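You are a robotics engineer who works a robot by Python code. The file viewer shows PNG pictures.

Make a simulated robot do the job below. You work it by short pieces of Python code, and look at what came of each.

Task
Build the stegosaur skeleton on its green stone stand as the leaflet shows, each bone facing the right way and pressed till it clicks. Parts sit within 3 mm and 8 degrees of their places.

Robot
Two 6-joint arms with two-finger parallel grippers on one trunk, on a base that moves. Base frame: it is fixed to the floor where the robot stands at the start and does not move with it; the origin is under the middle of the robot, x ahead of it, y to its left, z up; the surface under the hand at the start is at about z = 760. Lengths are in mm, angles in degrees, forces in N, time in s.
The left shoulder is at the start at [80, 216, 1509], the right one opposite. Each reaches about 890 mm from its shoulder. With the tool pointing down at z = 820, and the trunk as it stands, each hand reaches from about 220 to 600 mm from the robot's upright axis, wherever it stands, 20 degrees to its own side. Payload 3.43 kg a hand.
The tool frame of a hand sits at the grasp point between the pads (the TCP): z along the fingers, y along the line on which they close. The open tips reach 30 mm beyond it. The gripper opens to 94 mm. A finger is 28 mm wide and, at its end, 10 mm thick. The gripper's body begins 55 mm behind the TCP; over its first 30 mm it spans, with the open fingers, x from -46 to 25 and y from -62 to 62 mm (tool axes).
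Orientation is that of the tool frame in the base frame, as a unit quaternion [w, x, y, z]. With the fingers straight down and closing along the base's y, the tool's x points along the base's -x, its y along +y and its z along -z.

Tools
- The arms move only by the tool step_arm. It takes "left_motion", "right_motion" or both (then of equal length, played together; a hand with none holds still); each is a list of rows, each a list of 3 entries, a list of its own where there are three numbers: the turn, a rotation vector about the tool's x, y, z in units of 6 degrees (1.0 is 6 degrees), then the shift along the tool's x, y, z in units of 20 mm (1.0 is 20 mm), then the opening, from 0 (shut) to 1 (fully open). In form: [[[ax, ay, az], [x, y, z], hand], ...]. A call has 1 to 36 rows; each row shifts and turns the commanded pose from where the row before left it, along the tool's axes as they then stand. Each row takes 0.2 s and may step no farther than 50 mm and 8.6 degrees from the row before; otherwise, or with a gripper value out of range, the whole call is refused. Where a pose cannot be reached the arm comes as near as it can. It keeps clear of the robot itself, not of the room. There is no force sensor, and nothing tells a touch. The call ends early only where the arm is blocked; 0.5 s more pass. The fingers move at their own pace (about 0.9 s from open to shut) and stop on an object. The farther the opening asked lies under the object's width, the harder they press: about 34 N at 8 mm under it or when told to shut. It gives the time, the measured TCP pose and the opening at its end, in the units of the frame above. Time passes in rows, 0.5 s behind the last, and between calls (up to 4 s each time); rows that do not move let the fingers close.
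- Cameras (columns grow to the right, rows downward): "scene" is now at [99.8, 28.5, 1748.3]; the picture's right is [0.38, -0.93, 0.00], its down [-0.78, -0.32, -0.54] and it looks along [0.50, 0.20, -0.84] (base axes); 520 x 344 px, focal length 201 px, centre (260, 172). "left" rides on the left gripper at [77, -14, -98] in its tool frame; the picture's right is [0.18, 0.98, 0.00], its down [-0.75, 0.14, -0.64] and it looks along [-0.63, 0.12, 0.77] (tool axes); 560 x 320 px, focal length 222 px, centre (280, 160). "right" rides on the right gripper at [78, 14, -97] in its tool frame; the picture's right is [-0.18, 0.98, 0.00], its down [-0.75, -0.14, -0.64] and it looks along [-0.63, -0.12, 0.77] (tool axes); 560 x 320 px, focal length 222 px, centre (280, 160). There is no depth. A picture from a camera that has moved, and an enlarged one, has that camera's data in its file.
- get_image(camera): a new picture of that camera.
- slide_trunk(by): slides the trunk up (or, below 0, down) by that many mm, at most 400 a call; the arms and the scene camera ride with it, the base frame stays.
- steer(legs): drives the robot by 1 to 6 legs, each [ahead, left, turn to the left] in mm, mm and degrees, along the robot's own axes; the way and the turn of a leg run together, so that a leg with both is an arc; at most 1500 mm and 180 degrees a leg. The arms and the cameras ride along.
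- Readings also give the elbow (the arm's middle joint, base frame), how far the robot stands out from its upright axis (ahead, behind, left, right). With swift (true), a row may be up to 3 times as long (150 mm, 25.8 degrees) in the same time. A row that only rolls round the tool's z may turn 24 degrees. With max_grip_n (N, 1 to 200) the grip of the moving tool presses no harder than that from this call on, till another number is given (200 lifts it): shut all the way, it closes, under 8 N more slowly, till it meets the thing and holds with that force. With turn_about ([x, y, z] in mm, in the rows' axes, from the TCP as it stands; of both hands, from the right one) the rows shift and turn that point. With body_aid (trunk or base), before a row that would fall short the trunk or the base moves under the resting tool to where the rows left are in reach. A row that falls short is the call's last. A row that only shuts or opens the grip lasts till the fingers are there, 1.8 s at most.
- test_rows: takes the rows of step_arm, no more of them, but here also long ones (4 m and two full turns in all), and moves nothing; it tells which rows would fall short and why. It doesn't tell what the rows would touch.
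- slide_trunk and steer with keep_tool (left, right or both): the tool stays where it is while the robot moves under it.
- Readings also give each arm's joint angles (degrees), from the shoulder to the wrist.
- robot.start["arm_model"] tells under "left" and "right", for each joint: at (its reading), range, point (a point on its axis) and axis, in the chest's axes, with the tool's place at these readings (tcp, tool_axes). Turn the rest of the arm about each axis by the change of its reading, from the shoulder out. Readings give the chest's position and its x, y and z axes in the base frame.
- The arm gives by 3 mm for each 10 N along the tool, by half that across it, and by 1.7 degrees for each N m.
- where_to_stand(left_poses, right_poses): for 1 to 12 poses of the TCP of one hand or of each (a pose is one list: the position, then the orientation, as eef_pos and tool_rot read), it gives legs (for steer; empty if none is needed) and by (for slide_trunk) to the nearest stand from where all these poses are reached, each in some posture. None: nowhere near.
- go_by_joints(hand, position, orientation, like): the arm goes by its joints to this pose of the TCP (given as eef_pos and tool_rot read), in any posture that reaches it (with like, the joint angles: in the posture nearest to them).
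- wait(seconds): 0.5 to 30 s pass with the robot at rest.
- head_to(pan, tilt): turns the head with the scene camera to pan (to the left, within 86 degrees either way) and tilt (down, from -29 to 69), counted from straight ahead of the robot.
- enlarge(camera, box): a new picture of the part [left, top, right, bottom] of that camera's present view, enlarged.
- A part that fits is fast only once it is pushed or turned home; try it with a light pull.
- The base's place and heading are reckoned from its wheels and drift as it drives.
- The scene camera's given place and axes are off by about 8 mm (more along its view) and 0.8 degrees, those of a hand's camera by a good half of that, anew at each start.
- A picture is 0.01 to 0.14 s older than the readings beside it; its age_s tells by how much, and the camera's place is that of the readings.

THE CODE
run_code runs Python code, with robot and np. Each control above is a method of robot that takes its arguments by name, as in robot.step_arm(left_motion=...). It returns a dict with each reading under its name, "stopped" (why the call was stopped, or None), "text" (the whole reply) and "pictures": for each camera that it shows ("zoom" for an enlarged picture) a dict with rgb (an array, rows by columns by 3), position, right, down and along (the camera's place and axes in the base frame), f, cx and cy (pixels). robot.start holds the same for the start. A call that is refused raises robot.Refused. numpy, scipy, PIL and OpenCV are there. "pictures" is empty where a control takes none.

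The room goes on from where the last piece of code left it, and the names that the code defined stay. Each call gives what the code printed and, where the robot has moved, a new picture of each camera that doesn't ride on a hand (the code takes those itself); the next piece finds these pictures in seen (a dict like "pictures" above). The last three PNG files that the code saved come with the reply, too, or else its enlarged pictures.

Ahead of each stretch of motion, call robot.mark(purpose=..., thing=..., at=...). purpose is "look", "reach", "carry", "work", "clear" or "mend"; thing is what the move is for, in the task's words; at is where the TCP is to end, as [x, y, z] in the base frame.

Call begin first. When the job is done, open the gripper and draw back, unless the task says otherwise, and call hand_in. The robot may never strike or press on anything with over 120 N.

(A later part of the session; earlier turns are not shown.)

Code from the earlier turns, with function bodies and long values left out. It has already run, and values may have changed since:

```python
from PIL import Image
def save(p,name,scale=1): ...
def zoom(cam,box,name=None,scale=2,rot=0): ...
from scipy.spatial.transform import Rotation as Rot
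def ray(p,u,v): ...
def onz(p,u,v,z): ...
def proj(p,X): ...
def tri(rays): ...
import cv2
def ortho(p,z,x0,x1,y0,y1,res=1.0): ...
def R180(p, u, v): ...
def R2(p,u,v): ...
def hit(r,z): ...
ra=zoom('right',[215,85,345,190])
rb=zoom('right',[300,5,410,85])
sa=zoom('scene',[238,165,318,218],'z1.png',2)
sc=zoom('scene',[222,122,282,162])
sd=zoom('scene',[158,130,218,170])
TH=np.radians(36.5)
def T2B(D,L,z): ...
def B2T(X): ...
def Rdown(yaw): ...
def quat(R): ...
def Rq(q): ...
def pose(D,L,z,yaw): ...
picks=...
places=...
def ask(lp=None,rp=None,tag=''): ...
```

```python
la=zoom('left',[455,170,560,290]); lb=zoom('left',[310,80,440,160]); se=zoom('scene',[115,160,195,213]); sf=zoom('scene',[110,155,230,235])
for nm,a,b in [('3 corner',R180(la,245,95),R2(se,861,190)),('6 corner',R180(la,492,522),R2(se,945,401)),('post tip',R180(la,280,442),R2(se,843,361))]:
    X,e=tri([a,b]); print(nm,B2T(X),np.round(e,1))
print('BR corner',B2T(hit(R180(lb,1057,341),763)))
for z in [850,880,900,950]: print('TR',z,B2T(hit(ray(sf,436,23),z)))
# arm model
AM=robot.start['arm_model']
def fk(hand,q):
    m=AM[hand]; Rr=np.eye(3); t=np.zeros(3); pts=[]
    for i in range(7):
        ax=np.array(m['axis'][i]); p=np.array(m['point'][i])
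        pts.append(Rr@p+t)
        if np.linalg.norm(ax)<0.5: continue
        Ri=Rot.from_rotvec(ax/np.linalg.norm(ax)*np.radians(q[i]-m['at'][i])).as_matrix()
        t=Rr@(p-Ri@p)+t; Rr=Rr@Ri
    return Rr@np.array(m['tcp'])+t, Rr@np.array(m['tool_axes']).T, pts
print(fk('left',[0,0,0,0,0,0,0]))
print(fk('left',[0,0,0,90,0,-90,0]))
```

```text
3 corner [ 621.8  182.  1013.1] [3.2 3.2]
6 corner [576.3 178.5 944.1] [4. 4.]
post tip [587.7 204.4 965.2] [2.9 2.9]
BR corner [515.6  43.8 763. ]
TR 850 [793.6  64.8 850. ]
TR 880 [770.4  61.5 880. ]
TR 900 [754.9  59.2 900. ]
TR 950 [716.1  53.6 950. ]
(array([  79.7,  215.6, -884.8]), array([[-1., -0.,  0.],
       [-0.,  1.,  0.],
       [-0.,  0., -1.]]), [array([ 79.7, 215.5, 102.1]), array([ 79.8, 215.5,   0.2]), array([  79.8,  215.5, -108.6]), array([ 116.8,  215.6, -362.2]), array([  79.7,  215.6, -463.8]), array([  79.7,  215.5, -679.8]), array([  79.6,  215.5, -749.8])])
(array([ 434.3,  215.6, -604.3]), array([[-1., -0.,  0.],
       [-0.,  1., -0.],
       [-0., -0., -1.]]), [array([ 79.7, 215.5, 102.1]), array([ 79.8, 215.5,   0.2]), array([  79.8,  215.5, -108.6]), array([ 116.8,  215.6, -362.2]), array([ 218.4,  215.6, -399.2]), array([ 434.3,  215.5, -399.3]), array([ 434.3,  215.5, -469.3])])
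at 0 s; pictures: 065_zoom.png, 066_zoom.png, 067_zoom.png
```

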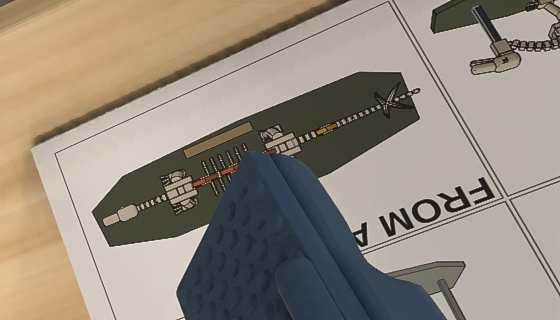

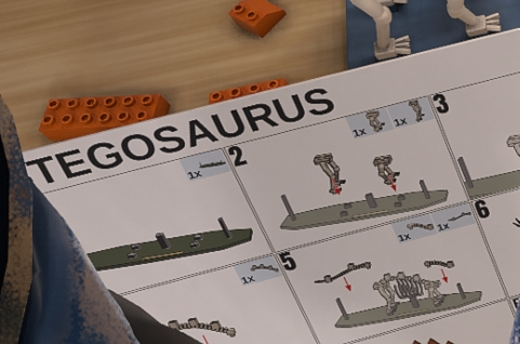

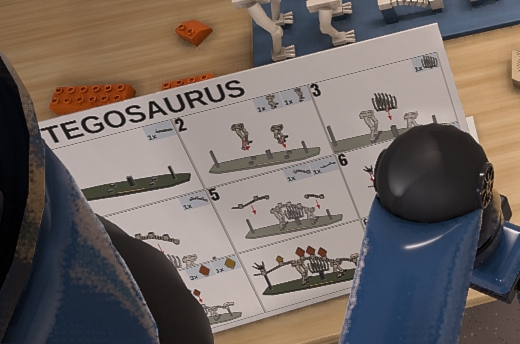

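```python
def height(rbase,rtop,z0):
    B=hit(rbase,z0); X,e=tri([(B,np.array([0,0,1.])),rtop]); return B2T(B),X[2]-z0,e[0]
print('tail post',height(R180(rb,433,323),R180(rb,283,209),768))
print('head post',height(R180(ra,783,154),R180(ra,802,48),768))
print('rib post',height(R180(ra,526,400),R180(ra,524,333),768))
print('tail holder',height(R2(sd,735,330),R2(sd,703,226),768))
print('spine holder',height(R2(sd,873,303),R2(sd,838,195),768))
print('neck holder',height(R2(sd,762,517),R2(sd,733,436),768))
def ik(hand,P,Rm,q0):
    from scipy.optimize import least_squares
    idx=[0,1,3,4,5,6]; rg=np.array(AM[hand]['range'])
    def f(x):
        q=np.zeros(7); q[idx]=x; p,Rr,_=fk(hand,q)
        return np.r_[p-P,200*Rot.from_matrix(Rr@Rm.T).as_rotvec()]
    s=least_squares(f,np.clip(np.array(q0)[idx],rg[idx,0]+.1,rg[idx,1]-.1),bounds=(rg[idx,0],rg[idx,1]))
    q=np.zeros(7); q[idx]=s.x; return q,np.linalg.norm(s.fun)
def ikdown(P): # chest frame, tool down: q1,q2,q4,q6, elbow
    S=np.array([79.7,215.5,0]); W=P+np.array([0,0,205.]); d=W-S; r=np.hypot(d[0],d[1]); q1=np.degrees(np.arctan2(d[1],d[0]))
    a,b=364.3,319.8; c=np.hypot(r,d[2])
    if c>a+b-1: return None
    al=np.arccos((a*a+c*c-b*b)/(2*a*c)); g=np.arctan2(r,-d[2]); up=g-al
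    el=np.pi-np.arccos((a*a+b*b-c*c)/(2*a*b))
    q2=np.degrees(up)-5.83; q4=np.degrees(el)+5.83+6.67
    E=S+np.array([np.sin(up)*a*d[0]/r,np.sin(up)*a*d[1]/r,-np.cos(up)*a])
    return q1,q2,q4,-(q2+q4),E,S,W
leaf=np.array([[515+125*s,44+400*u,763+292*s] for s in np.linspace(0,1,15) for u in np.linspace(0,1,21)])
def evalstand(Dr,Lr,h,tz,verbose=False):
    c,s=np.cos(np.radians(h)),np.sin(np.radians(h)); Rr=np.array([[c,-s,0],[s,c,0],[0,0,1]]); o=np.array([Dr,Lr,1508+tz])
    m=[]
    for nm,dd in [('pick',picks),('place',places)]:
        for k,v in dd.items():
            for dz in [0,70]:
                r=ikdown(Rr.T@(np.array(v)+[0,0,dz+10]-o))
                if r is None: return -999
                q1,q2,q4,q6,E,S,W=r
                pts=np.array([Rr@(A+(B-A)*t)+o for A,B in [(S,E),(E,W)] for t in np.linspace(0,1,8)])
                cl=np.min(np.linalg.norm(pts[:,None]-leaf[None],axis=2))
                m.append(min(107-abs(q1),q2+66,q4-40,147-q4,115+q6,(cl-70)/3))
                if verbose: print(nm,k,dz,np.round([q1,q2,q4,q6,cl]))
    return min(m)
res=sorted([(evalstand(D,L,h,tz),D,L,h,tz) for D in [260,280] for L in range(-240,-60,20) for h in range(-65,-20,10) for tz in [-50,-75,-100,-125,-150]],reverse=True)
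print(res[:12]); evalstand(*res[0][1:],verbose=True)
```

```text
tail post (array([ 559.6, -211.9,  768. ]), np.float64(85.01526688341744), np.float64(0.12313377642185744))
head post (array([ 564.6, -583.6,  768. ]), np.float64(61.02648339654138), np.float64(0.2709435365732146))
rib post (array([ 561.4, -426.5,  768. ]), np.float64(43.16126953347634), np.float64(0.06996395311564586))
tail holder (array([959. , 126.8, 768. ]), np.float64(55.75725863826824), np.float64(1.397098134806804))
spine holder (array([959.3,  77. , 768. ]), np.float64(58.7805058693466), np.float64(0.21382699751678347))
neck holder (array([872.5, 125.4, 768. ]), np.float64(45.73273066138097), np.float64(0.6626267137392409))
[(np.float64(-2.47051527051471), 280, -100, -65, -50), (np.float64(-3.3124504529535983), 280, -140, -55, -50), (np.float64(-3.723880980369058), 280, -80, -65, -50), (np.float64(-3.7795287639771877), 280, -120, -55, -50), (np.float64(-4.097567506910647), 280, -160, -55, -75), (np.float64(-4.481173874729656), 280, -120, -65, -75), (np.float64(-5.23304179609287), 260, -140, -55, -75), (np.float64(-5.34316208621933), 280, -180, -55, -75), (np.float64(-5.430012950319053), 280, -140, -65, -75), (np.float64(-5.592403281231), 260, -120, -65, -75), (np.float64(-5.605976534907879), 280, -180, -45, -75), (np.float64(-5.97869183907838), 260, -100, -65, -75)]
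pick hind 0 [109.  29.  58. -87. 106.]
pick hind 70 [ 109.   28.   72. -100.  103.]
pick front 0 [103.  19.  69. -87.  69.]
pick front 70 [ 103.   18.   82. -100.   77.]
pick tail 0 [ 95.  34.  40. -74. 141.]
pick tail 70 [ 95.  29.  61. -90. 119.]
pick neck 0 [ 90.  10.  74. -84.  68.]
pick neck 70 [ 90.   8.  88. -97.  78.]
pick spine 0 [ 75.  19.  62. -82. 124.]
pick spine 70 [ 75.  18.  78. -95. 122.]
pick skull 0 [ 76.   5.  78. -83. 101.]
pick skull 70 [ 76.   3.  93. -96. 107.]
pick spike 0 [ 62.   4.  80. -83. 136.]
pick spike 70 [ 62.   2.  94. -96. 139.]
pick rib 0 [ 60.  18.  64. -82. 156.]
pick rib 70 [ 60.  17.  79. -96. 152.]
pick yel 0 [ 52.   5.  78. -83. 157.]
pick yel 70 [ 52.   4.  92. -96. 159.]
pick p1 0 [ 52.  22.  54. -76. 186.]
pick p1 70 [ 52.  19.  72. -91. 176.]
pick p2 0 [ 45.  27.  46. -73. 224.]
pick p2 70 [ 45.  23.  66. -89. 206.]
pick p3 0 [ 42.   9.  73. -82. 176.]
pick p3 70 [ 42.   7.  88. -95. 174.]
place hind 0 [-13. -12. 110. -98. 169.]
place hind 70 [ -13.  -10.  121. -111.  172.]
place front 0 [-17.  12.  78. -90. 269.]
place front 70 [ -17.   12.   91. -103.  269.]
place tail 0 [-10. -22. 118. -96. 169.]
place tail 70 [ -10.  -21.  130. -109.  167.]
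place neck 0 [-18.  19.  69. -89. 307.]
place neck 70 [ -18.   19.   82. -102.  305.]
place spine 0 [ -16.   -0.  101. -100.  206.]
place spine 70 [ -16.    1.  111. -113.  215.]
place skull 0 [-19.  27.  59. -86. 343.]
place skull 70 [ -19.   26.   73. -100.  339.]
place spike 0 [ -2. -34. 125. -91. 185.]
place spike 70 [  -2.  -34.  138. -104.  194.]
at 0 s; pictures: none, as the robot has not moved
```

```python
leaf=np.array([[515+113*s,38+400*u,763+305*s] for s in np.linspace(0,1,15) for u in np.linspace(0,1,21)])
picks=dict(hind=(883,286,890),front=(879,204,860),tail=(966,183,845),neck=(880,90,830),spine=(966,10,850),skull=(880,-10,805),spike=(880,-100,805),rib=(966,-120,835),yel=(880,-170,815),p1=(966,-190,820),p2=(970,-252,820),p3=(880,-240,820))
places=dict(hind=(566,-355,890),front=(566,-503,860),tail=(566,-290,905),neck=(566,-550,875),spine=(566,-430,910),skull=(566,-585,870),spike=(566,-212,890),pl=(566,-380,940))
def evalstand(Dr,Lr,h,verbose=False,tzs=(0,-40,-80,-120,-160)):
    c,s=np.cos(np.radians(h)),np.sin(np.radians(h)); Rr=np.array([[c,-s,0],[s,c,0],[0,0,1]])
    M=[]
    for nm,dd in [('pick',picks),('place',places)]:
        for k,v in dd.items():
            best=(-999,)
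            for tz in tzs:
                o=np.array([Dr,Lr,1508+tz]); m=[];info=[]
                for dz in [0,60]:
                    r=ikdown(Rr.T@(np.array(v)+[0,0,dz]-o))
                    if r is None: m.append(-999); continue
                    q1,q2,q4,q6,E,S,W=r
                    pts=np.array([Rr@(A+(B-A)*t)+o for A,B in [(S,E),(E,W)] for t in np.linspace(0,1,8)])
                    cl=np.min(np.linalg.norm(pts[:,None]-leaf[None],axis=2))
                    m.append(min(107-abs(q1),q2+66,q4-30,147-q4,115+q6,(cl-80)/3)); info.append(np.round([q1,q2,q4,q6,cl]))
                if min(m)>best[0]: best=(min(m),tz,info)
            M.append(best[0])
            if verbose: print(nm,k,best)
    return min(M)
res=sorted([(round(evalstand(D,L,h),1),D,L,h) for D in [220,250,280,300] for L in range(-260,60,40) for h in range(-65,-10,10)],reverse=True)
print(res[:14]); evalstand(*res[0][1:],verbose=True)
```

```text
[(np.float64(6.8), 300, -220, -45), (np.float64(5.9), 300, -220, -35), (np.float64(5.2), 280, -180, -45), (np.float64(5.1), 280, -260, -45), (np.float64(4.9), 300, -260, -35), (np.float64(4.7), 280, -180, -55), (np.float64(4.6), 250, -180, -55), (np.float64(3.9), 300, -140, -55), (np.float64(3.8), 280, -220, -45), (np.float64(3.6), 280, -140, -55), (np.float64(3.5), 300, -180, -55), (np.float64(3.3), 300, -180, -45), (np.float64(3.3), 250, -140, -45), (np.float64(2.9), 300, -260, -45)]
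pick hind (np.float64(6.841016376781397), -40, [array([ 93.,  39.,  37., -76., 150.]), array([ 93.,  35.,  55., -90., 130.])])
pick front (np.float64(10.399438160262996), 0, [array([ 87.,  29.,  40., -70., 139.]), array([ 87.,  24.,  60., -84., 126.])])
pick tail (np.float64(7.474234655540563), -80, [array([ 79.,  38.,  37., -76., 135.]), array([ 79.,  34.,  56., -90., 114.])])
pick neck (np.float64(9.988728240158517), 0, [array([ 75.,  17.,  55., -71., 110.]), array([ 75.,  13.,  72., -84., 112.])])
pick spine (np.float64(20.460767749088273), -40, [array([ 61.,  22.,  58., -80., 145.]), array([ 61.,  20.,  72., -92., 141.])])
pick skull (np.float64(17.235479832143), 0, [array([ 62.,  11.,  58., -69., 132.]), array([ 62.,   7.,  75., -82., 135.])])
pick spike (np.float64(28.325694882633144), 0, [array([ 49.,   8.,  62., -70., 165.]), array([ 49.,   4.,  78., -82., 166.])])
pick rib (np.float64(23.9404721599293), -40, [array([ 45.,  19.,  60., -79., 178.]), array([ 45.,  17.,  74., -91., 174.])])
pick yel (np.float64(30.787522240388427), 0, [array([ 38.,   7.,  65., -72., 189.]), array([ 38.,   4.,  80., -84., 189.])])
pick p1 (np.float64(23.926095172374716), -40, [array([ 37.,  21.,  54., -75., 205.]), array([ 37.,  18.,  70., -88., 196.])])
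pick p2 (np.float64(21.08295820982805), -80, [array([ 29.,  22.,  60., -82., 215.]), array([ 29.,  20.,  74., -94., 210.])])
pick p3 (np.float64(30.379765766062718), 0, [array([ 28.,  10.,  63., -72., 212.]), array([ 28.,   6.,  78., -85., 208.])])
place hind (np.float64(17.97120378255643), 0, [array([-31., -18., 104., -86., 183.]), array([-31., -19., 116., -97., 183.])])
place front (np.float64(22.71451556557446), 0, [array([-36.,   6.,  75., -81., 273.]), array([-36.,   4.,  88., -92., 264.])])
place tail (np.float64(18.94571531750951), 0, [array([-26., -28., 114., -86., 192.]), array([-26., -29., 125., -96., 197.])])
place neck (np.float64(22.084336188538984), 0, [array([-37.,  14.,  68., -81., 316.]), array([-37.,  12.,  81., -93., 306.])])
place spine (np.float64(12.72514332624796), 0, [array([-34.,  -7.,  98., -92., 210.]), array([ -34.,   -7.,  109., -102.,  211.])])
place skull (np.float64(25.47670744398181), 0, [array([-38.,  21.,  56., -77., 356.]), array([-38.,  18.,  72., -90., 341.])])
place spike (np.float64(19.26169797469143), 0, [array([-12., -38., 116., -77., 207.]), array([-12., -41., 128., -87., 222.])])
place pl (np.float64(7.965291552835879), 0, [array([-32., -15., 111., -96., 187.]), array([ -32.,  -14.,  121., -107.,  189.])])
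at 0 s; pictures: none, as the robot has not moved
```

```python
for tz in [-50,-70]:
    print(tz); evalstand(297,-219,-36.4,verbose=True,tzs=(tz,))
```

```text
-50
pick hind (np.float64(9.466984968408184), -50, [array([ 80.,  35.,  45., -81., 120.]), array([ 80.,  33.,  61., -93., 108.])])
pick front (np.float64(-2.16517452916996), -50, [array([ 74.,  24.,  59., -83.,  74.]), array([ 74.,  22.,  73., -95.,  74.])])
pick tail (-999,)
pick neck (np.float64(-3.1524310962752224), -50, [array([ 61.,  14.,  69., -82.,  71.]), array([ 61.,  12.,  82., -94.,  74.])])
pick spine (np.float64(13.140711470466044), -50, [array([ 49.,  24.,  57., -81., 124.]), array([ 49.,  22.,  71., -93., 119.])])
pick skull (np.float64(7.171483260974085), -50, [array([ 48.,   9.,  70., -79., 102.]), array([ 48.,   7.,  84., -91., 103.])])
pick spike (np.float64(18.482308696970637), -50, [array([ 35.,   8.,  72., -80., 135.]), array([ 35.,   6.,  85., -91., 138.])])
pick rib (np.float64(23.788230722072953), -50, [array([ 33.,  23.,  56., -79., 161.]), array([ 33.,  20.,  71., -91., 155.])])
pick yel (np.float64(22.360944582503194), -50, [array([ 25.,   9.,  73., -81., 159.]), array([ 25.,   7.,  86., -93., 159.])])
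pick p1 (np.float64(18.106994217468078), -50, [array([ 25.,  26.,  48., -74., 193.]), array([ 25.,  22.,  65., -87., 181.])])
pick p2 (np.float64(8.645551460219615), -50, [array([ 18.,  31.,  39., -70., 235.]), array([ 18.,  26.,  59., -85., 213.])])
pick p3 (np.float64(22.33443674194524), -50, [array([ 16.,  12.,  69., -81., 178.]), array([ 16.,  10.,  83., -93., 176.])])
place hind (np.float64(7.7031052531667115), -50, [array([-37., -13., 110., -96., 175.]), array([ -37.,  -12.,  120., -107.,  176.])])
place front (np.float64(15.127424373243642), -50, [array([-43.,  10.,  79., -89., 262.]), array([ -43.,   10.,   90., -100.,  260.])])
place tail (np.float64(7.208335509613931), -50, [array([-32., -23., 120., -97., 182.]), array([ -32.,  -22.,  130., -108.,  183.])])
place neck (np.float64(15.365940453657515), -50, [array([-44.,  18.,  71., -89., 300.]), array([ -44.,   17.,   82., -100.,  298.])])
place spine (np.float64(3.9339851867421345), -50, [array([ -41.,   -2.,  102., -100.,  206.]), array([ -41.,   -0.,  111., -111.,  212.])])
place skull (np.float64(19.29100653175189), -50, [array([-45.,  25.,  59., -84., 332.]), array([-45.,  23.,  72., -96., 327.])])
place spike (np.float64(12.621697816333182), -50, [array([-21., -35., 123., -89., 195.]), array([-21., -35., 134., -99., 204.])])
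place pl (np.float64(-2.0352102106408836), -50, [array([ -39.,   -9.,  115., -106.,  183.]), array([ -39.,   -6.,  123., -117.,  190.])])
-70
pick hind (np.float64(2.858593581795745), -70, [array([ 80.,  34.,  51., -85.,  95.]), array([ 80.,  33.,  64., -97.,  89.])])
pick front (np.float64(-8.167352011141523), -70, [array([ 74.,  23.,  64., -87.,  56.]), array([ 74.,  22.,  76., -98.,  55.])])
pick tail (np.float64(2.362923618335344), -70, [array([ 66.,  40.,  32., -72., 144.]), array([ 66.,  34.,  53., -88., 113.])])
pick neck (np.float64(-5.039273065762113), -70, [array([ 61.,  13.,  73., -86.,  65.]), array([ 61.,  12.,  85., -97.,  68.])])
pick spine (np.float64(9.754006089807314), -70, [array([ 49.,  23.,  62., -85., 111.]), array([ 49.,  22.,  75., -97., 109.])])
pick skull (np.float64(6.716355243581248), -70, [array([ 48.,   8.,  75., -83., 100.]), array([ 48.,   7.,  88., -94., 100.])])
pick spike (np.float64(18.003692897720743), -70, [array([ 35.,   7.,  77., -84., 134.]), array([ 35.,   5.,  89., -95., 135.])])
pick rib (np.float64(20.084257630722746), -70, [array([ 33.,  21.,  62., -83., 150.]), array([ 33.,  20.,  75., -95., 147.])])
pick yel (np.float64(18.743198438687628), -70, [array([ 25.,   8.,  77., -85., 157.]), array([ 25.,   7.,  90., -96., 156.])])
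pick p1 (np.float64(23.702259255181872), -70, [array([ 25.,  24.,  55., -79., 180.]), array([ 25.,  22.,  70., -91., 173.])])
pick p2 (np.float64(16.90527690186724), -70, [array([ 18.,  29.,  47., -76., 216.]), array([ 18.,  26.,  64., -89., 203.])])
pick p3 (np.float64(18.709090844159746), -70, [array([ 16.,  11.,  74., -85., 174.]), array([ 16.,  10.,  87., -96., 173.])])
place hind (np.float64(3.9427269595761203), -70, [array([ -37.,  -13.,  113., -100.,  169.]), array([ -37.,  -12.,  123., -111.,  172.])])
place front (np.float64(11.616070516723084), -70, [array([-43.,  10.,  83., -93., 256.]), array([ -43.,   10.,   93., -103.,  257.])])
place tail (np.float64(3.2681654118287184), -70, [array([ -32.,  -23.,  123., -100.,  176.]), array([ -32.,  -21.,  133., -112.,  175.])])
place neck (np.float64(11.893940576960873), -70, [array([-44.,  18.,  75., -92., 292.]), array([ -44.,   18.,   85., -103.,  293.])])
place spine (np.float64(0.31481828750008845), -70, [array([ -41.,   -1.,  105., -104.,  203.]), array([ -41.,    1.,  114., -115.,  212.])])
place skull (np.float64(15.735341293047696), -70, [array([-45.,  24.,  64., -88., 320.]), array([-45.,  24.,  76., -99., 317.])])
place spike (np.float64(9.160799932044199), -70, [array([-21., -35., 127., -92., 192.]), array([ -21.,  -35.,  138., -103.,  199.])])
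place pl (np.float64(-5.901913101038133), -70, [array([ -39.,   -8.,  118., -109.,  179.]), array([ -39.,   -5.,  126., -121.,  189.])])
at 0 s; pictures: none, as the robot has not moved
```

```python
picks['tail']=(966,150,850)
res=sorted([(round(float(evalstand(D,L,h,tzs=(tz,))),1),D,L,h,tz) for D in [295] for L in range(-240,-120,15) for h in [-45,-50,-55,-60] for tz in [-10,-25,-40,-55]],reverse=True)
print(res[:14]); evalstand(*res[0][1:4],verbose=True,tzs=(res[0][4],))
```

```text
[(2.9, 295, -165, -55, -25), (2.2, 295, -180, -50, -25), (0.9, 295, -150, -55, -10), (0.7, 295, -150, -55, -25), (0.7, 295, -195, -55, -40), (0.4, 295, -135, -60, -10), (0.4, 295, -135, -60, -25), (0.3, 295, -180, -55, -40), (0.2, 295, -195, -50, -40), (0.1, 295, -210, -45, -40), (0.1, 295, -210, -50, -40), (-0.0, 295, -165, -50, -25), (0.0, 295, -165, -55, -40), (-0.0, 295, -180, -50, -40)]
pick hind (np.float64(4.967049412273738), -25, [array([102.,  35.,  42., -76., 146.]), array([102.,  31.,  59., -90., 130.])])
pick front (np.float64(4.796688872599479), -25, [array([ 96.,  22.,  57., -79.,  96.]), array([ 96.,  20.,  71., -91.,  94.])])
pick tail (np.float64(4.873023569918281), -25, [array([ 85.,  34.,  35., -69., 166.]), array([ 85.,  28.,  56., -85., 138.])])
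pick neck (np.float64(2.960743504101979), -25, [array([ 83.,  12.,  67., -78.,  89.]), array([ 83.,   9.,  81., -90.,  93.])])
pick spine (np.float64(19.474510778337162), -25, [array([ 70.,  20.,  58., -78., 143.]), array([ 70.,  18.,  73., -91., 138.])])
pick skull (np.float64(11.899107415772306), -25, [array([ 70.,   7.,  69., -75., 116.]), array([ 70.,   4.,  83., -87., 119.])])
pick spike (np.float64(22.76006809443666), -25, [array([ 56.,   4.,  71., -76., 148.]), array([ 56.,   2.,  86., -87., 150.])])
pick rib (np.float64(26.14880062523656), -25, [array([ 53.,  18.,  58., -76., 175.]), array([ 53.,  15.,  73., -89., 168.])])
pick yel (np.float64(25.93511200103704), -25, [array([ 45.,   5.,  73., -78., 169.]), array([ 45.,   2.,  87., -89., 169.])])
pick p1 (np.float64(20.702246866087016), -25, [array([ 44.,  21.,  51., -72., 204.]), array([ 44.,  17.,  68., -85., 191.])])
pick p2 (np.float64(12.941520455507025), -25, [array([ 37.,  26.,  43., -69., 240.]), array([ 37.,  21.,  63., -84., 219.])])
pick p3 (np.float64(25.57661902500311), -25, [array([ 35.,   7.,  70., -78., 187.]), array([ 35.,   5.,  84., -89., 184.])])
place hind (np.float64(12.874994000033297), -25, [array([-24., -16., 108., -91., 158.]), array([ -24.,  -16.,  118., -102.,  158.])])
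place front (np.float64(18.775065669619124), -25, [array([-28.,   8.,  77., -85., 258.]), array([-28.,   7.,  89., -96., 252.])])
place tail (np.float64(13.355156021732284), -25, [array([-20., -26., 117., -91., 163.]), array([ -20.,  -27.,  128., -102.,  163.])])
place neck (np.float64(18.554940768965366), -25, [array([-29.,  16.,  70., -85., 302.]), array([-29.,  14.,  82., -96., 296.])])
place spine (np.float64(8.227162604715062), -25, [array([-26.,  -5., 101., -96., 194.]), array([ -26.,   -4.,  111., -107.,  198.])])
place skull (np.float64(22.196720831007354), -25, [array([-29.,  23.,  58., -81., 338.]), array([-29.,  21.,  72., -93., 328.])])
place spike (np.float64(15.227127758042712), -25, [array([-10., -38., 120., -82., 178.]), array([-10., -40., 132., -92., 191.])])
place pl (np.float64(2.914645942206022), -25, [array([ -25.,  -12.,  113., -101.,  166.]), array([ -25.,  -11.,  123., -112.,  171.])])
at 0 s; pictures: none, as the robot has not moved
```

```python
def mosaic(cam,x0,y0,x1,y1):
    W,H=(560,320) if cam!='scene' else (520,344)
    w,h=W//6,H//6; ps=[]
    for y in range(y0,y1,h-4):
        for x in range(x0,x1,w-4):
            xx=min(x,W-w); yy=min(y,H-h); ps.append(zoom(cam,[xx,yy,xx+w,yy+h]))
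    return ps
def render(ps,XYZ):
    out=np.zeros(XYZ.shape[:2]+(3,),np.uint8)
    for p in ps:
        uv=(proj(p,XYZ)-0.5).astype(np.float32); h,w=p['rgb'].shape[:2]
        m=(uv[...,0]>1)&(uv[...,0]<w-2)&(uv[...,1]>1)&(uv[...,1]<h-2)
        im=cv2.remap(np.asarray(p['rgb']).astype(np.uint8),uv[...,0],uv[...,1],cv2.INTER_CUBIC); out[m]=im[m]
    return out
LM=mosaic('left',310,0,560,300)
def leafview(L0,L1,s0,s1,res):
    Ls=np.arange(L1,L0,-res); ss=np.arange(s1,s0,-res); S,LL=np.meshgrid(ss,Ls,indexing='ij')
    D=515.6+S*np.sin(np.radians(20)); z=763+S*np.cos(np.radians(20))
    XYZ=np.stack([D*np.cos(TH)-LL*np.sin(TH),D*np.sin(TH)+LL*np.cos(TH),z],-1)
    return render(LM,XYZ)
Image.fromarray(leafview(30,420,-10,300,0.35)).save('z1.png')
Image.fromarray(leafview(170,320,10,90,0.11)).save('z2.png')
Image.fromarray(leafview(170,320,100,180,0.11)).save('z3.png')
```

```text
at 0 s; pictures: z1.png, z2.png, z3.png
```

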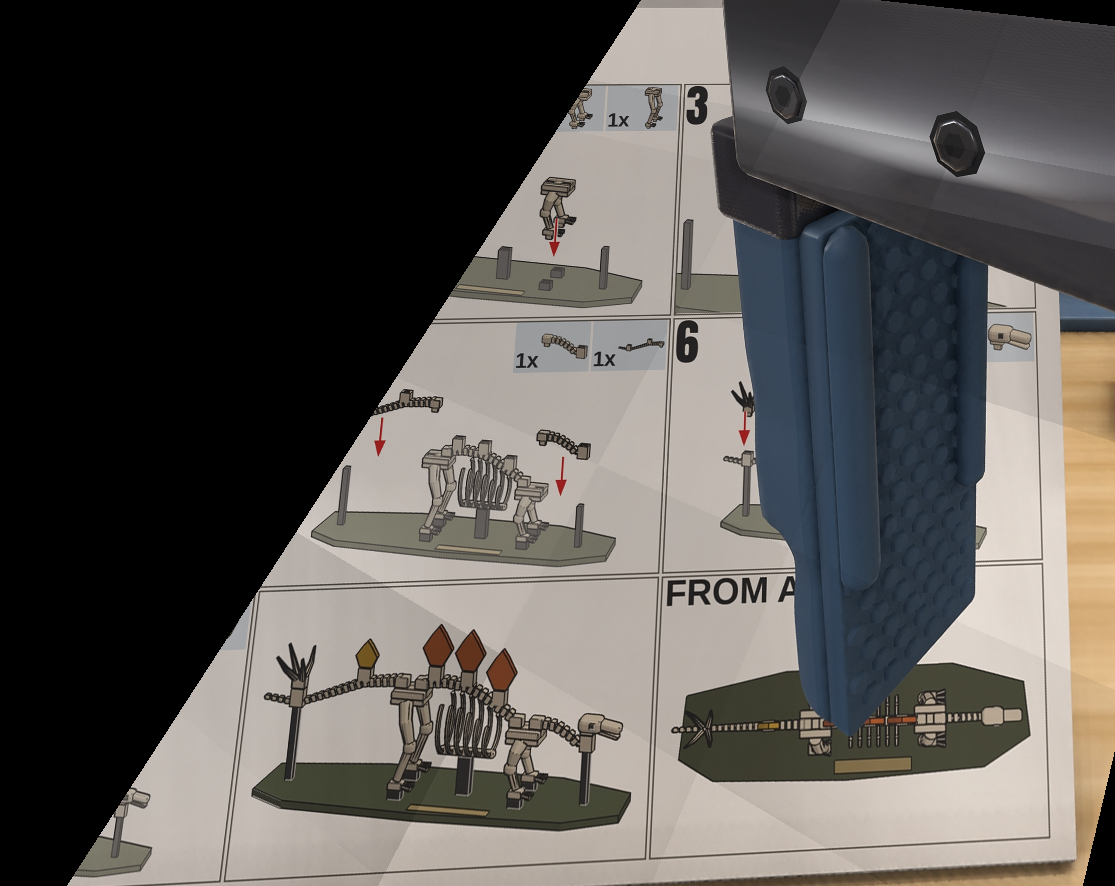

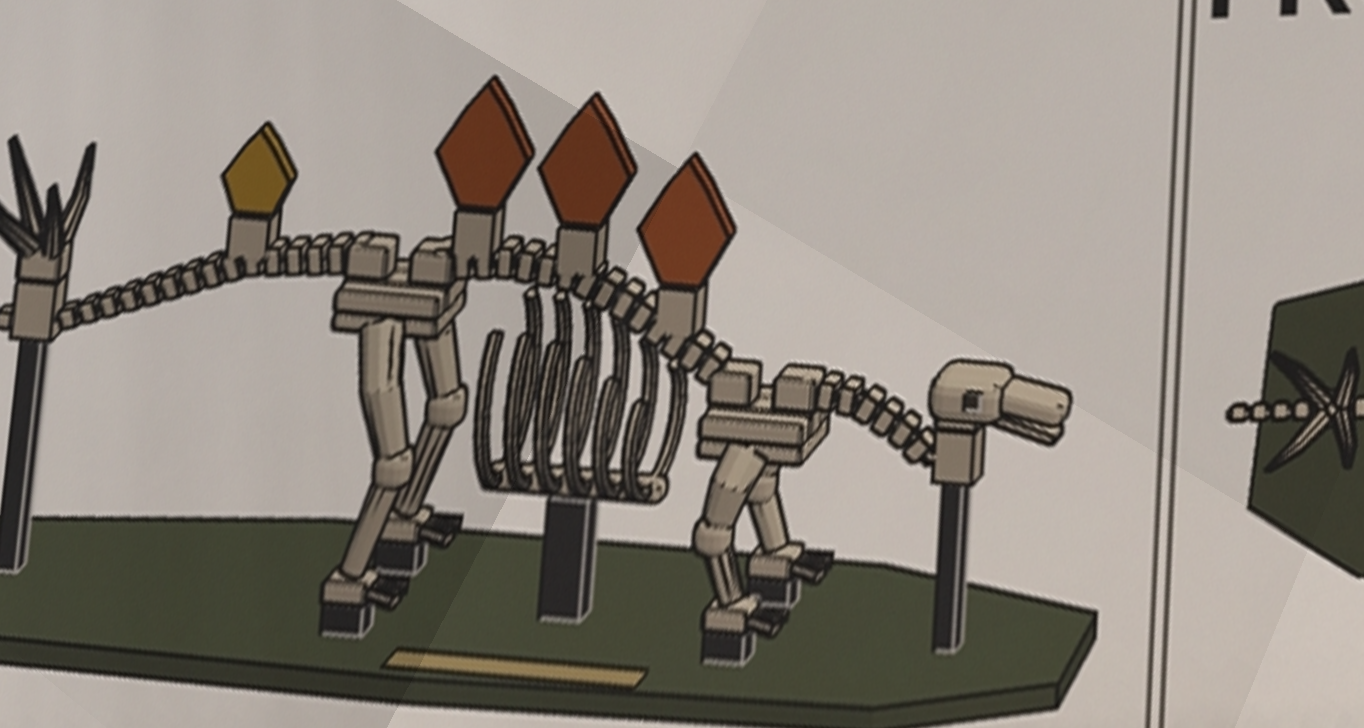

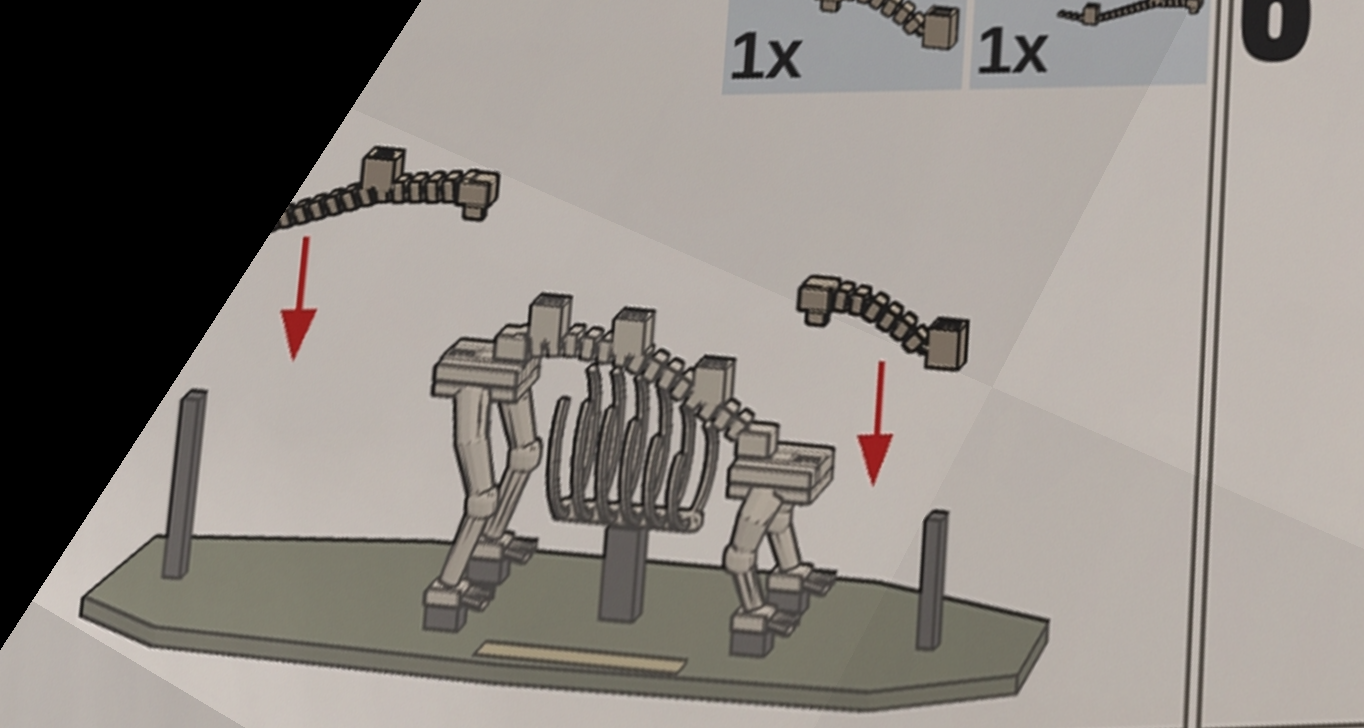

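```python
SM0=mosaic('scene',155,120,280,172)
RM0=mosaic('right',215,10,400,190)
tgt=T2B(290,-180,0)[:2]-np.array([1.7,-0.6]); th=np.radians(-13.6); a=-th/2-np.radians(0.1)
leg=np.array([[np.cos(a),-np.sin(a)],[np.sin(a),np.cos(a)]])@tgt/(np.sin(th/2)/(th/2)); print(leg)
robot.mark(purpose='reach',thing='hind legs',at=[float(v) for v in T2B(682,-230,1012)])
r=robot.steer(legs=[[float(leg[0]),float(leg[1]),-13.6]]); print(r['text'])
x,y,h=r['robot x, y, heading']; print(B2T([x,y,0]),h-36.5)
```

```text
[333.6  67.9]
clock: 3.2
left_eef_pos: [671.5, 223.4, 1012.8]
left_tool_rot: [-0.001, 0.113, 0.994, 0.002]
left_gripper_width: 93.9
left_joint angles: [12.9, -22.0, 0.0, 129.4, -0.1, -107.4, -13.0]
left_elbow: [355.1, 225.2, 1157.9]
right_eef_pos: [853.4, -77.8, 1090.6]
right_tool_rot: [-0.001, 0.112, 0.994, 0.001]
right_gripper_width: 94.0
right_joint angles: [-26.6, 27.3, 0.0, 86.3, 0.0, -113.6, 26.6]
right_elbow: [557.0, -150.9, 1203.9]
trunk travel left (down, up): [-840.0, 0.0]
robot x, y, heading: [333.8, 30.8, -12.8]
stands out: [585.0, 384.0, 339.0, 346.0]
chest position: [333.1, 31.2, 1509.0]
chest axes: [[0.9746, -0.224, -0.0014], [0.224, 0.9746, -0.0003], [0.0014, -0.0001, 1.0]]
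head pan, tilt: [22.2, 57.4]
[ 286.6 -173.8    0. ] -49.3
at 3 s; pictures: scene, 100_zoom.png, 101_zoom.png, 102_zoom.png
```

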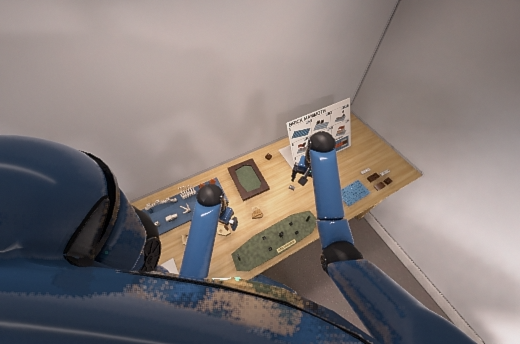

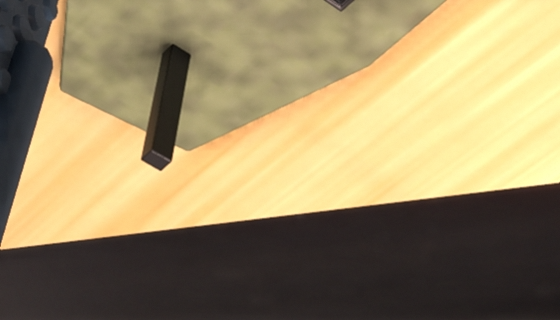

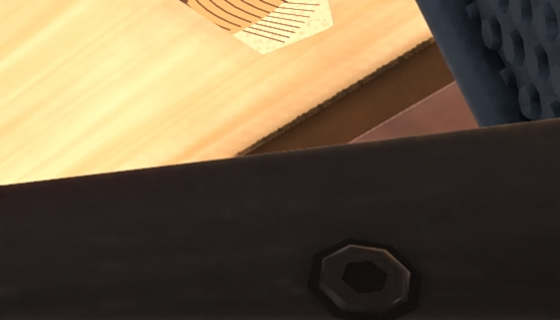

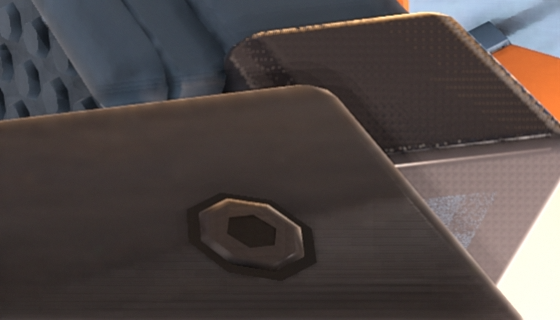

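```python
def grab(cam,name=None,scale=2,rot=0):
    p=robot.get_image(camera=cam)['pictures'][cam]
    if name:
        im=Image.fromarray(np.asarray(p['rgb']).astype(np.uint8)); im=im.resize((int(im.width*scale),int(im.height*scale)),Image.LANCZOS)
        if rot: im=im.rotate(rot,expand=True)
        im.save(name)
    return p
last=r
SM1=mosaic('scene',140,165,325,280)
S1=grab('scene')
L1=grab('left','z1.png',2,180); R1=grab('right','z2.png',2,180)
s1a=zoom('scene',[228,207,322,269],'z3.png',2)
```

```text
at 3 s; pictures: z1.png, z2.png, z3.png
```

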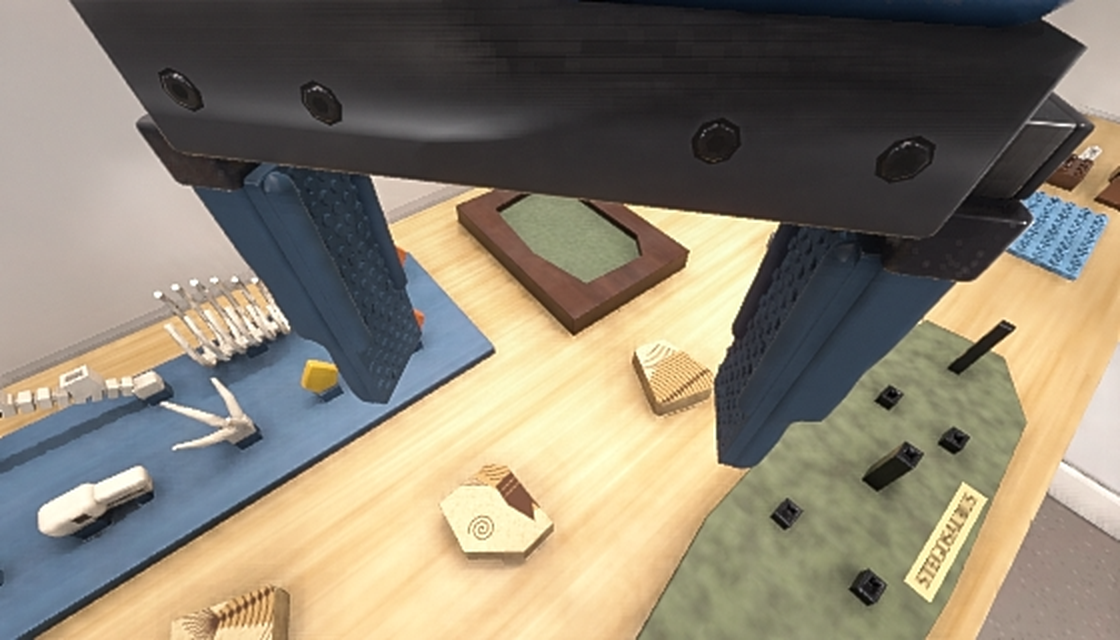

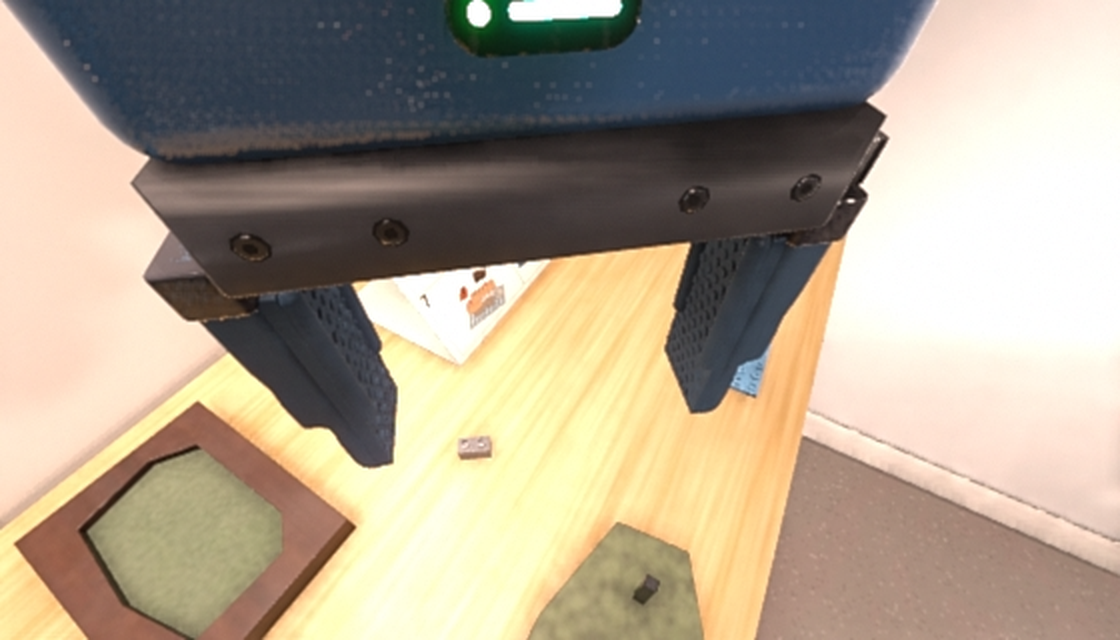

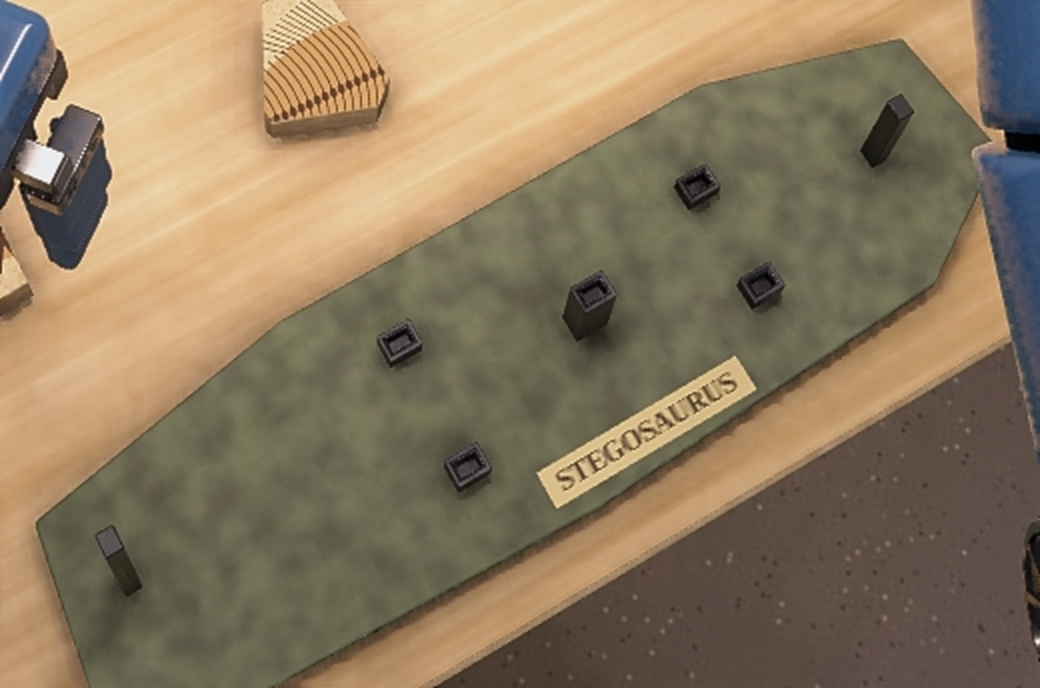

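```python
import time, glob, os
CAL={c:np.zeros(6) for c in ['left','right','scene']}
VIEWS={}
def capture(name,cam,box=None):
    W,H=(560,320) if cam!='scene' else (520,344)
    if box is None: box=[0,0,W,235] if cam!='scene' else [140,165,325,280]
    r=robot.get_image(camera=cam); full=r['pictures'][cam]
    w,h=(91,52) if cam!='scene' else (86,57)
    x0,y0,x1,y1=[int(b) for b in box]; x0=max(0,x0);y0=max(0,y0);x1=min(W,x1);y1=min(H,y1)
    nx=max(1,int(np.ceil((x1-x0-2)/(w-2)))); ny=max(1,int(np.ceil((y1-y0-2)/(h-2))))
    xs=np.linspace(x0,max(x0,x1-w),nx).round().astype(int); ys=np.linspace(y0,max(y0,y1-h),ny).round().astype(int)
    tiles=[zoom(cam,[min(x,W-w),min(y,H-h),min(x,W-w)+w,min(y,H-h)+h]) for y in ys for x in xs]
    V=dict(name=name,cam=cam,full=full,tiles=tiles,o=np.array(full['position'],float),R=np.stack([full['right'],full['down'],full['along']],1).astype(float),read=last)
    U,_,Vt=np.linalg.svd(V['R']); V['R']=U@Vt
    VIEWS[name]=V; return V
def campose(V,cal=None):
    c=(cal or CAL)[V['cam']]; R=V['R']@Rot.from_rotvec(c[3:]).as_matrix(); o=V['o']+V['R']@c[:3]
    if 'adj' in V and cal is None: R=R@Rot.from_rotvec(V['adj'][3:]).as_matrix(); o=o+V['R']@V['adj'][:3]
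    return o,R
def sample(V,dirs): # dirs in raw camera frame
    out=np.zeros(dirs.shape[:2]+(3,),np.uint8); z=np.maximum(dirs[...,2],1e-6); x=dirs[...,0]/z; y=dirs[...,1]/z
    for p in [V['full']]+V['tiles']:
        u=(p['cx']+p['f']*x-.5).astype(np.float32); v=(p['cy']+p['f']*y-.5).astype(np.float32); h,w=p['rgb'].shape[:2]
        m=(u>1)&(u<w-2)&(v>1)&(v<h-2)
        if m.any(): out[m]=cv2.remap(np.ascontiguousarray(p['rgb']).astype(np.uint8),u,v,cv2.INTER_CUBIC)[m]
    return out
def T2Bv(P): P=np.asarray(P,float); return P@RT.T
def B2Tv(P): P=np.asarray(P,float); return P@RT
RT=Rot.from_rotvec([0,0,TH]).as_matrix()
def look(V,XT,mm,size=(500,500),up=(0,0,1)):
    # virtual upright camera aimed at table-frame point XT; mm = width seen there
    if isinstance(V,str): V=VIEWS[V]
    o,R=campose(V); d=T2Bv(XT)-o; dist=np.linalg.norm(d); a=d/dist
    rt=np.cross(a,T2Bv(up)); rt/=np.linalg.norm(rt); dn=np.cross(a,rt); Rv=np.stack([rt,dn,a],1)
    w,h=size; f=w*dist/mm
    uu,vv=np.meshgrid((np.arange(w)+.5-w/2)/f,(np.arange(h)+.5-h/2)/f)
    M=R.T@Rv
    rgb=sample(V,np.stack([uu,vv,np.ones_like(uu)],-1)@M.T)
    return dict(rgb=rgb,V=V,M=M,f=f,cx=w/2,cy=h/2)
def rawdir(k,u,v): d=k['M']@np.array([(u-k['cx'])/k['f'],(v-k['cy'])/k['f'],1]); return d/np.linalg.norm(d)
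def kray(k,u,v): o,R=campose(k['V']); return B2Tv(o),B2Tv(R@rawdir(k,u,v))
def kproj(k,XT):
    o,R=campose(k['V']); c=((T2Bv(XT)-o)@R)@k['M']; return np.stack([k['cx']+k['f']*c[...,0]/c[...,2],k['cy']+k['f']*c[...,1]/c[...,2]],-1)
def bright(im,g): return (255*(im/255.)**g).astype(np.uint8)
def sheet(ks,name,cols=None,g=1.0,ticks=True):
    ims=[]
    for k in ks:
        im=bright(k.get('ov',k['rgb']),g).copy(); h,w=im.shape[:2]
        if ticks:
            for x in range(0,w,50): cv2.line(im,(x,0),(x,8 if x%100==0 else 4),(255,255,0),1)
            for y in range(0,h,50): cv2.line(im,(0,y),(8 if y%100==0 else 4,y),(255,255,0),1)
        ims.append(im)
    cols=cols or len(ims)
    while len(ims)%cols: ims.append(np.zeros_like(ims[0]))
    Image.fromarray(np.vstack([np.hstack(ims[i:i+cols]) for i in range(0,len(ims),cols)])).save(name)
t=time.time(); capture('L1','left'); print(time.time()-t)
capture('S1','scene'); capture('R1','right',[250,0,400,110]); print(time.time()-t)
print({k:v for k,v in last.items() if k in('left_eef_pos','left_tool_rot')})
sheet([look('L1',(562,-430,785),220,(700,600)),look('S1',(562,-430,785),220,(700,600))],'z1.png',g=0.7)
print(len(glob.glob('*.png')))
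```

```text
17.192992210388184
24.54472804069519
{'left_eef_pos': [671.5, 223.4, 1012.8], 'left_tool_rot': [-0.001, 0.113, 0.994, 0.002]}
6
at 3 s; pictures: z1.png
```

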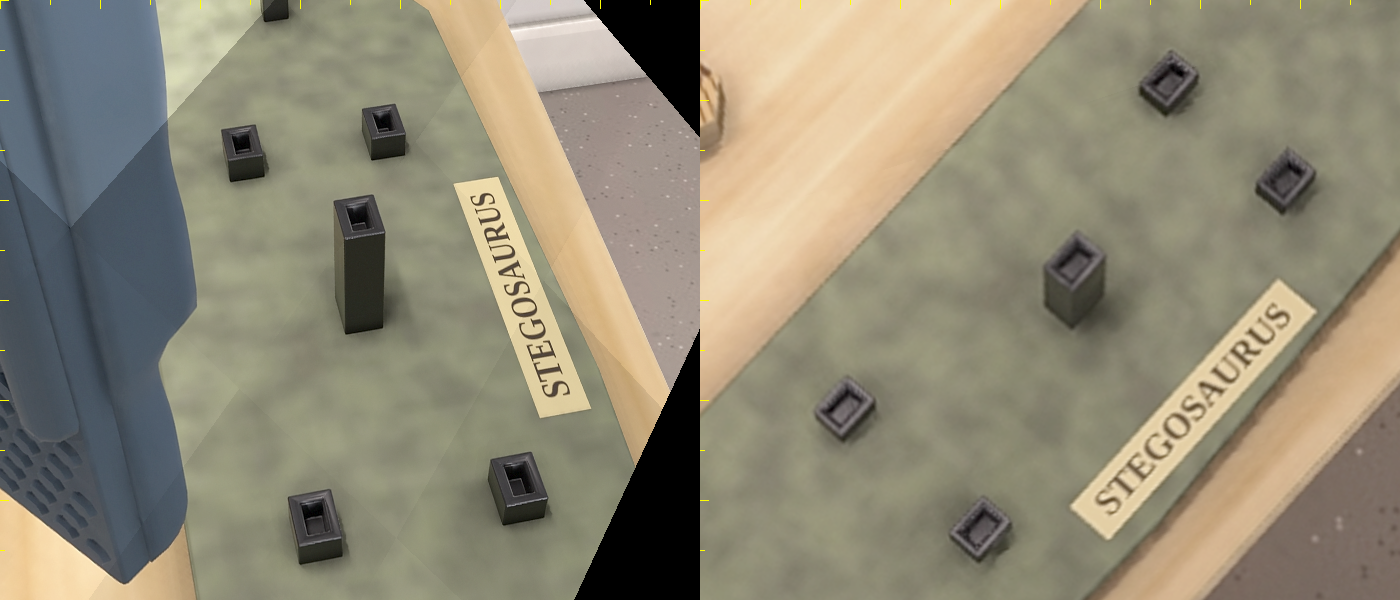

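```python
a=look('L1',(562,-430,785),220,(700,600)); b=look('S1',(562,-430,785),220,(700,600))
for nm,ua,ub in [('hf',(313,511),(145,405)),('hn',(514,473),(281,526)),('ff',(241,141),(470,78)),('fn',(383,121),(587,177)),('rib',(358,216),(376,259)),('lab1',(540,417),(371,506)),('lab2',(590,408),(408,540)),('lab3',(454,184),(578,280)),('lab4',(498,178),(615,312))]:
    X,e=tri([kray(a,*ua),kray(b,*ub)]); print(nm,X,np.round(e,1))
sheet([look('L1',(900,-100,800),300,(700,600)),look('S1',(900,-100,800),300,(700,600))],'z1.png',g=1)
```

```text
hf [ 586.2 -362.2  777.6] [0.4 0.4]
hn [ 527.6 -362.7  780. ] [1.1 1.1]
ff [ 585.6 -511.2  781.2] [0.2 0.2]
fn [ 535.1 -511.8  781.6] [0.9 0.9]
rib [ 558.7 -438.4  814.7] [0.8 0.8]
lab1 [ 512.5 -387.4  769.6] [2.1 2.1]
lab2 [ 496.6 -387.3  770.4] [2.1 2.1]
lab3 [ 515.1 -486.8  771.4] [1.5 1.5]
lab4 [ 499.2 -486.8  771.5] [1.7 1.7]
at 3 s; pictures: z1.png
```

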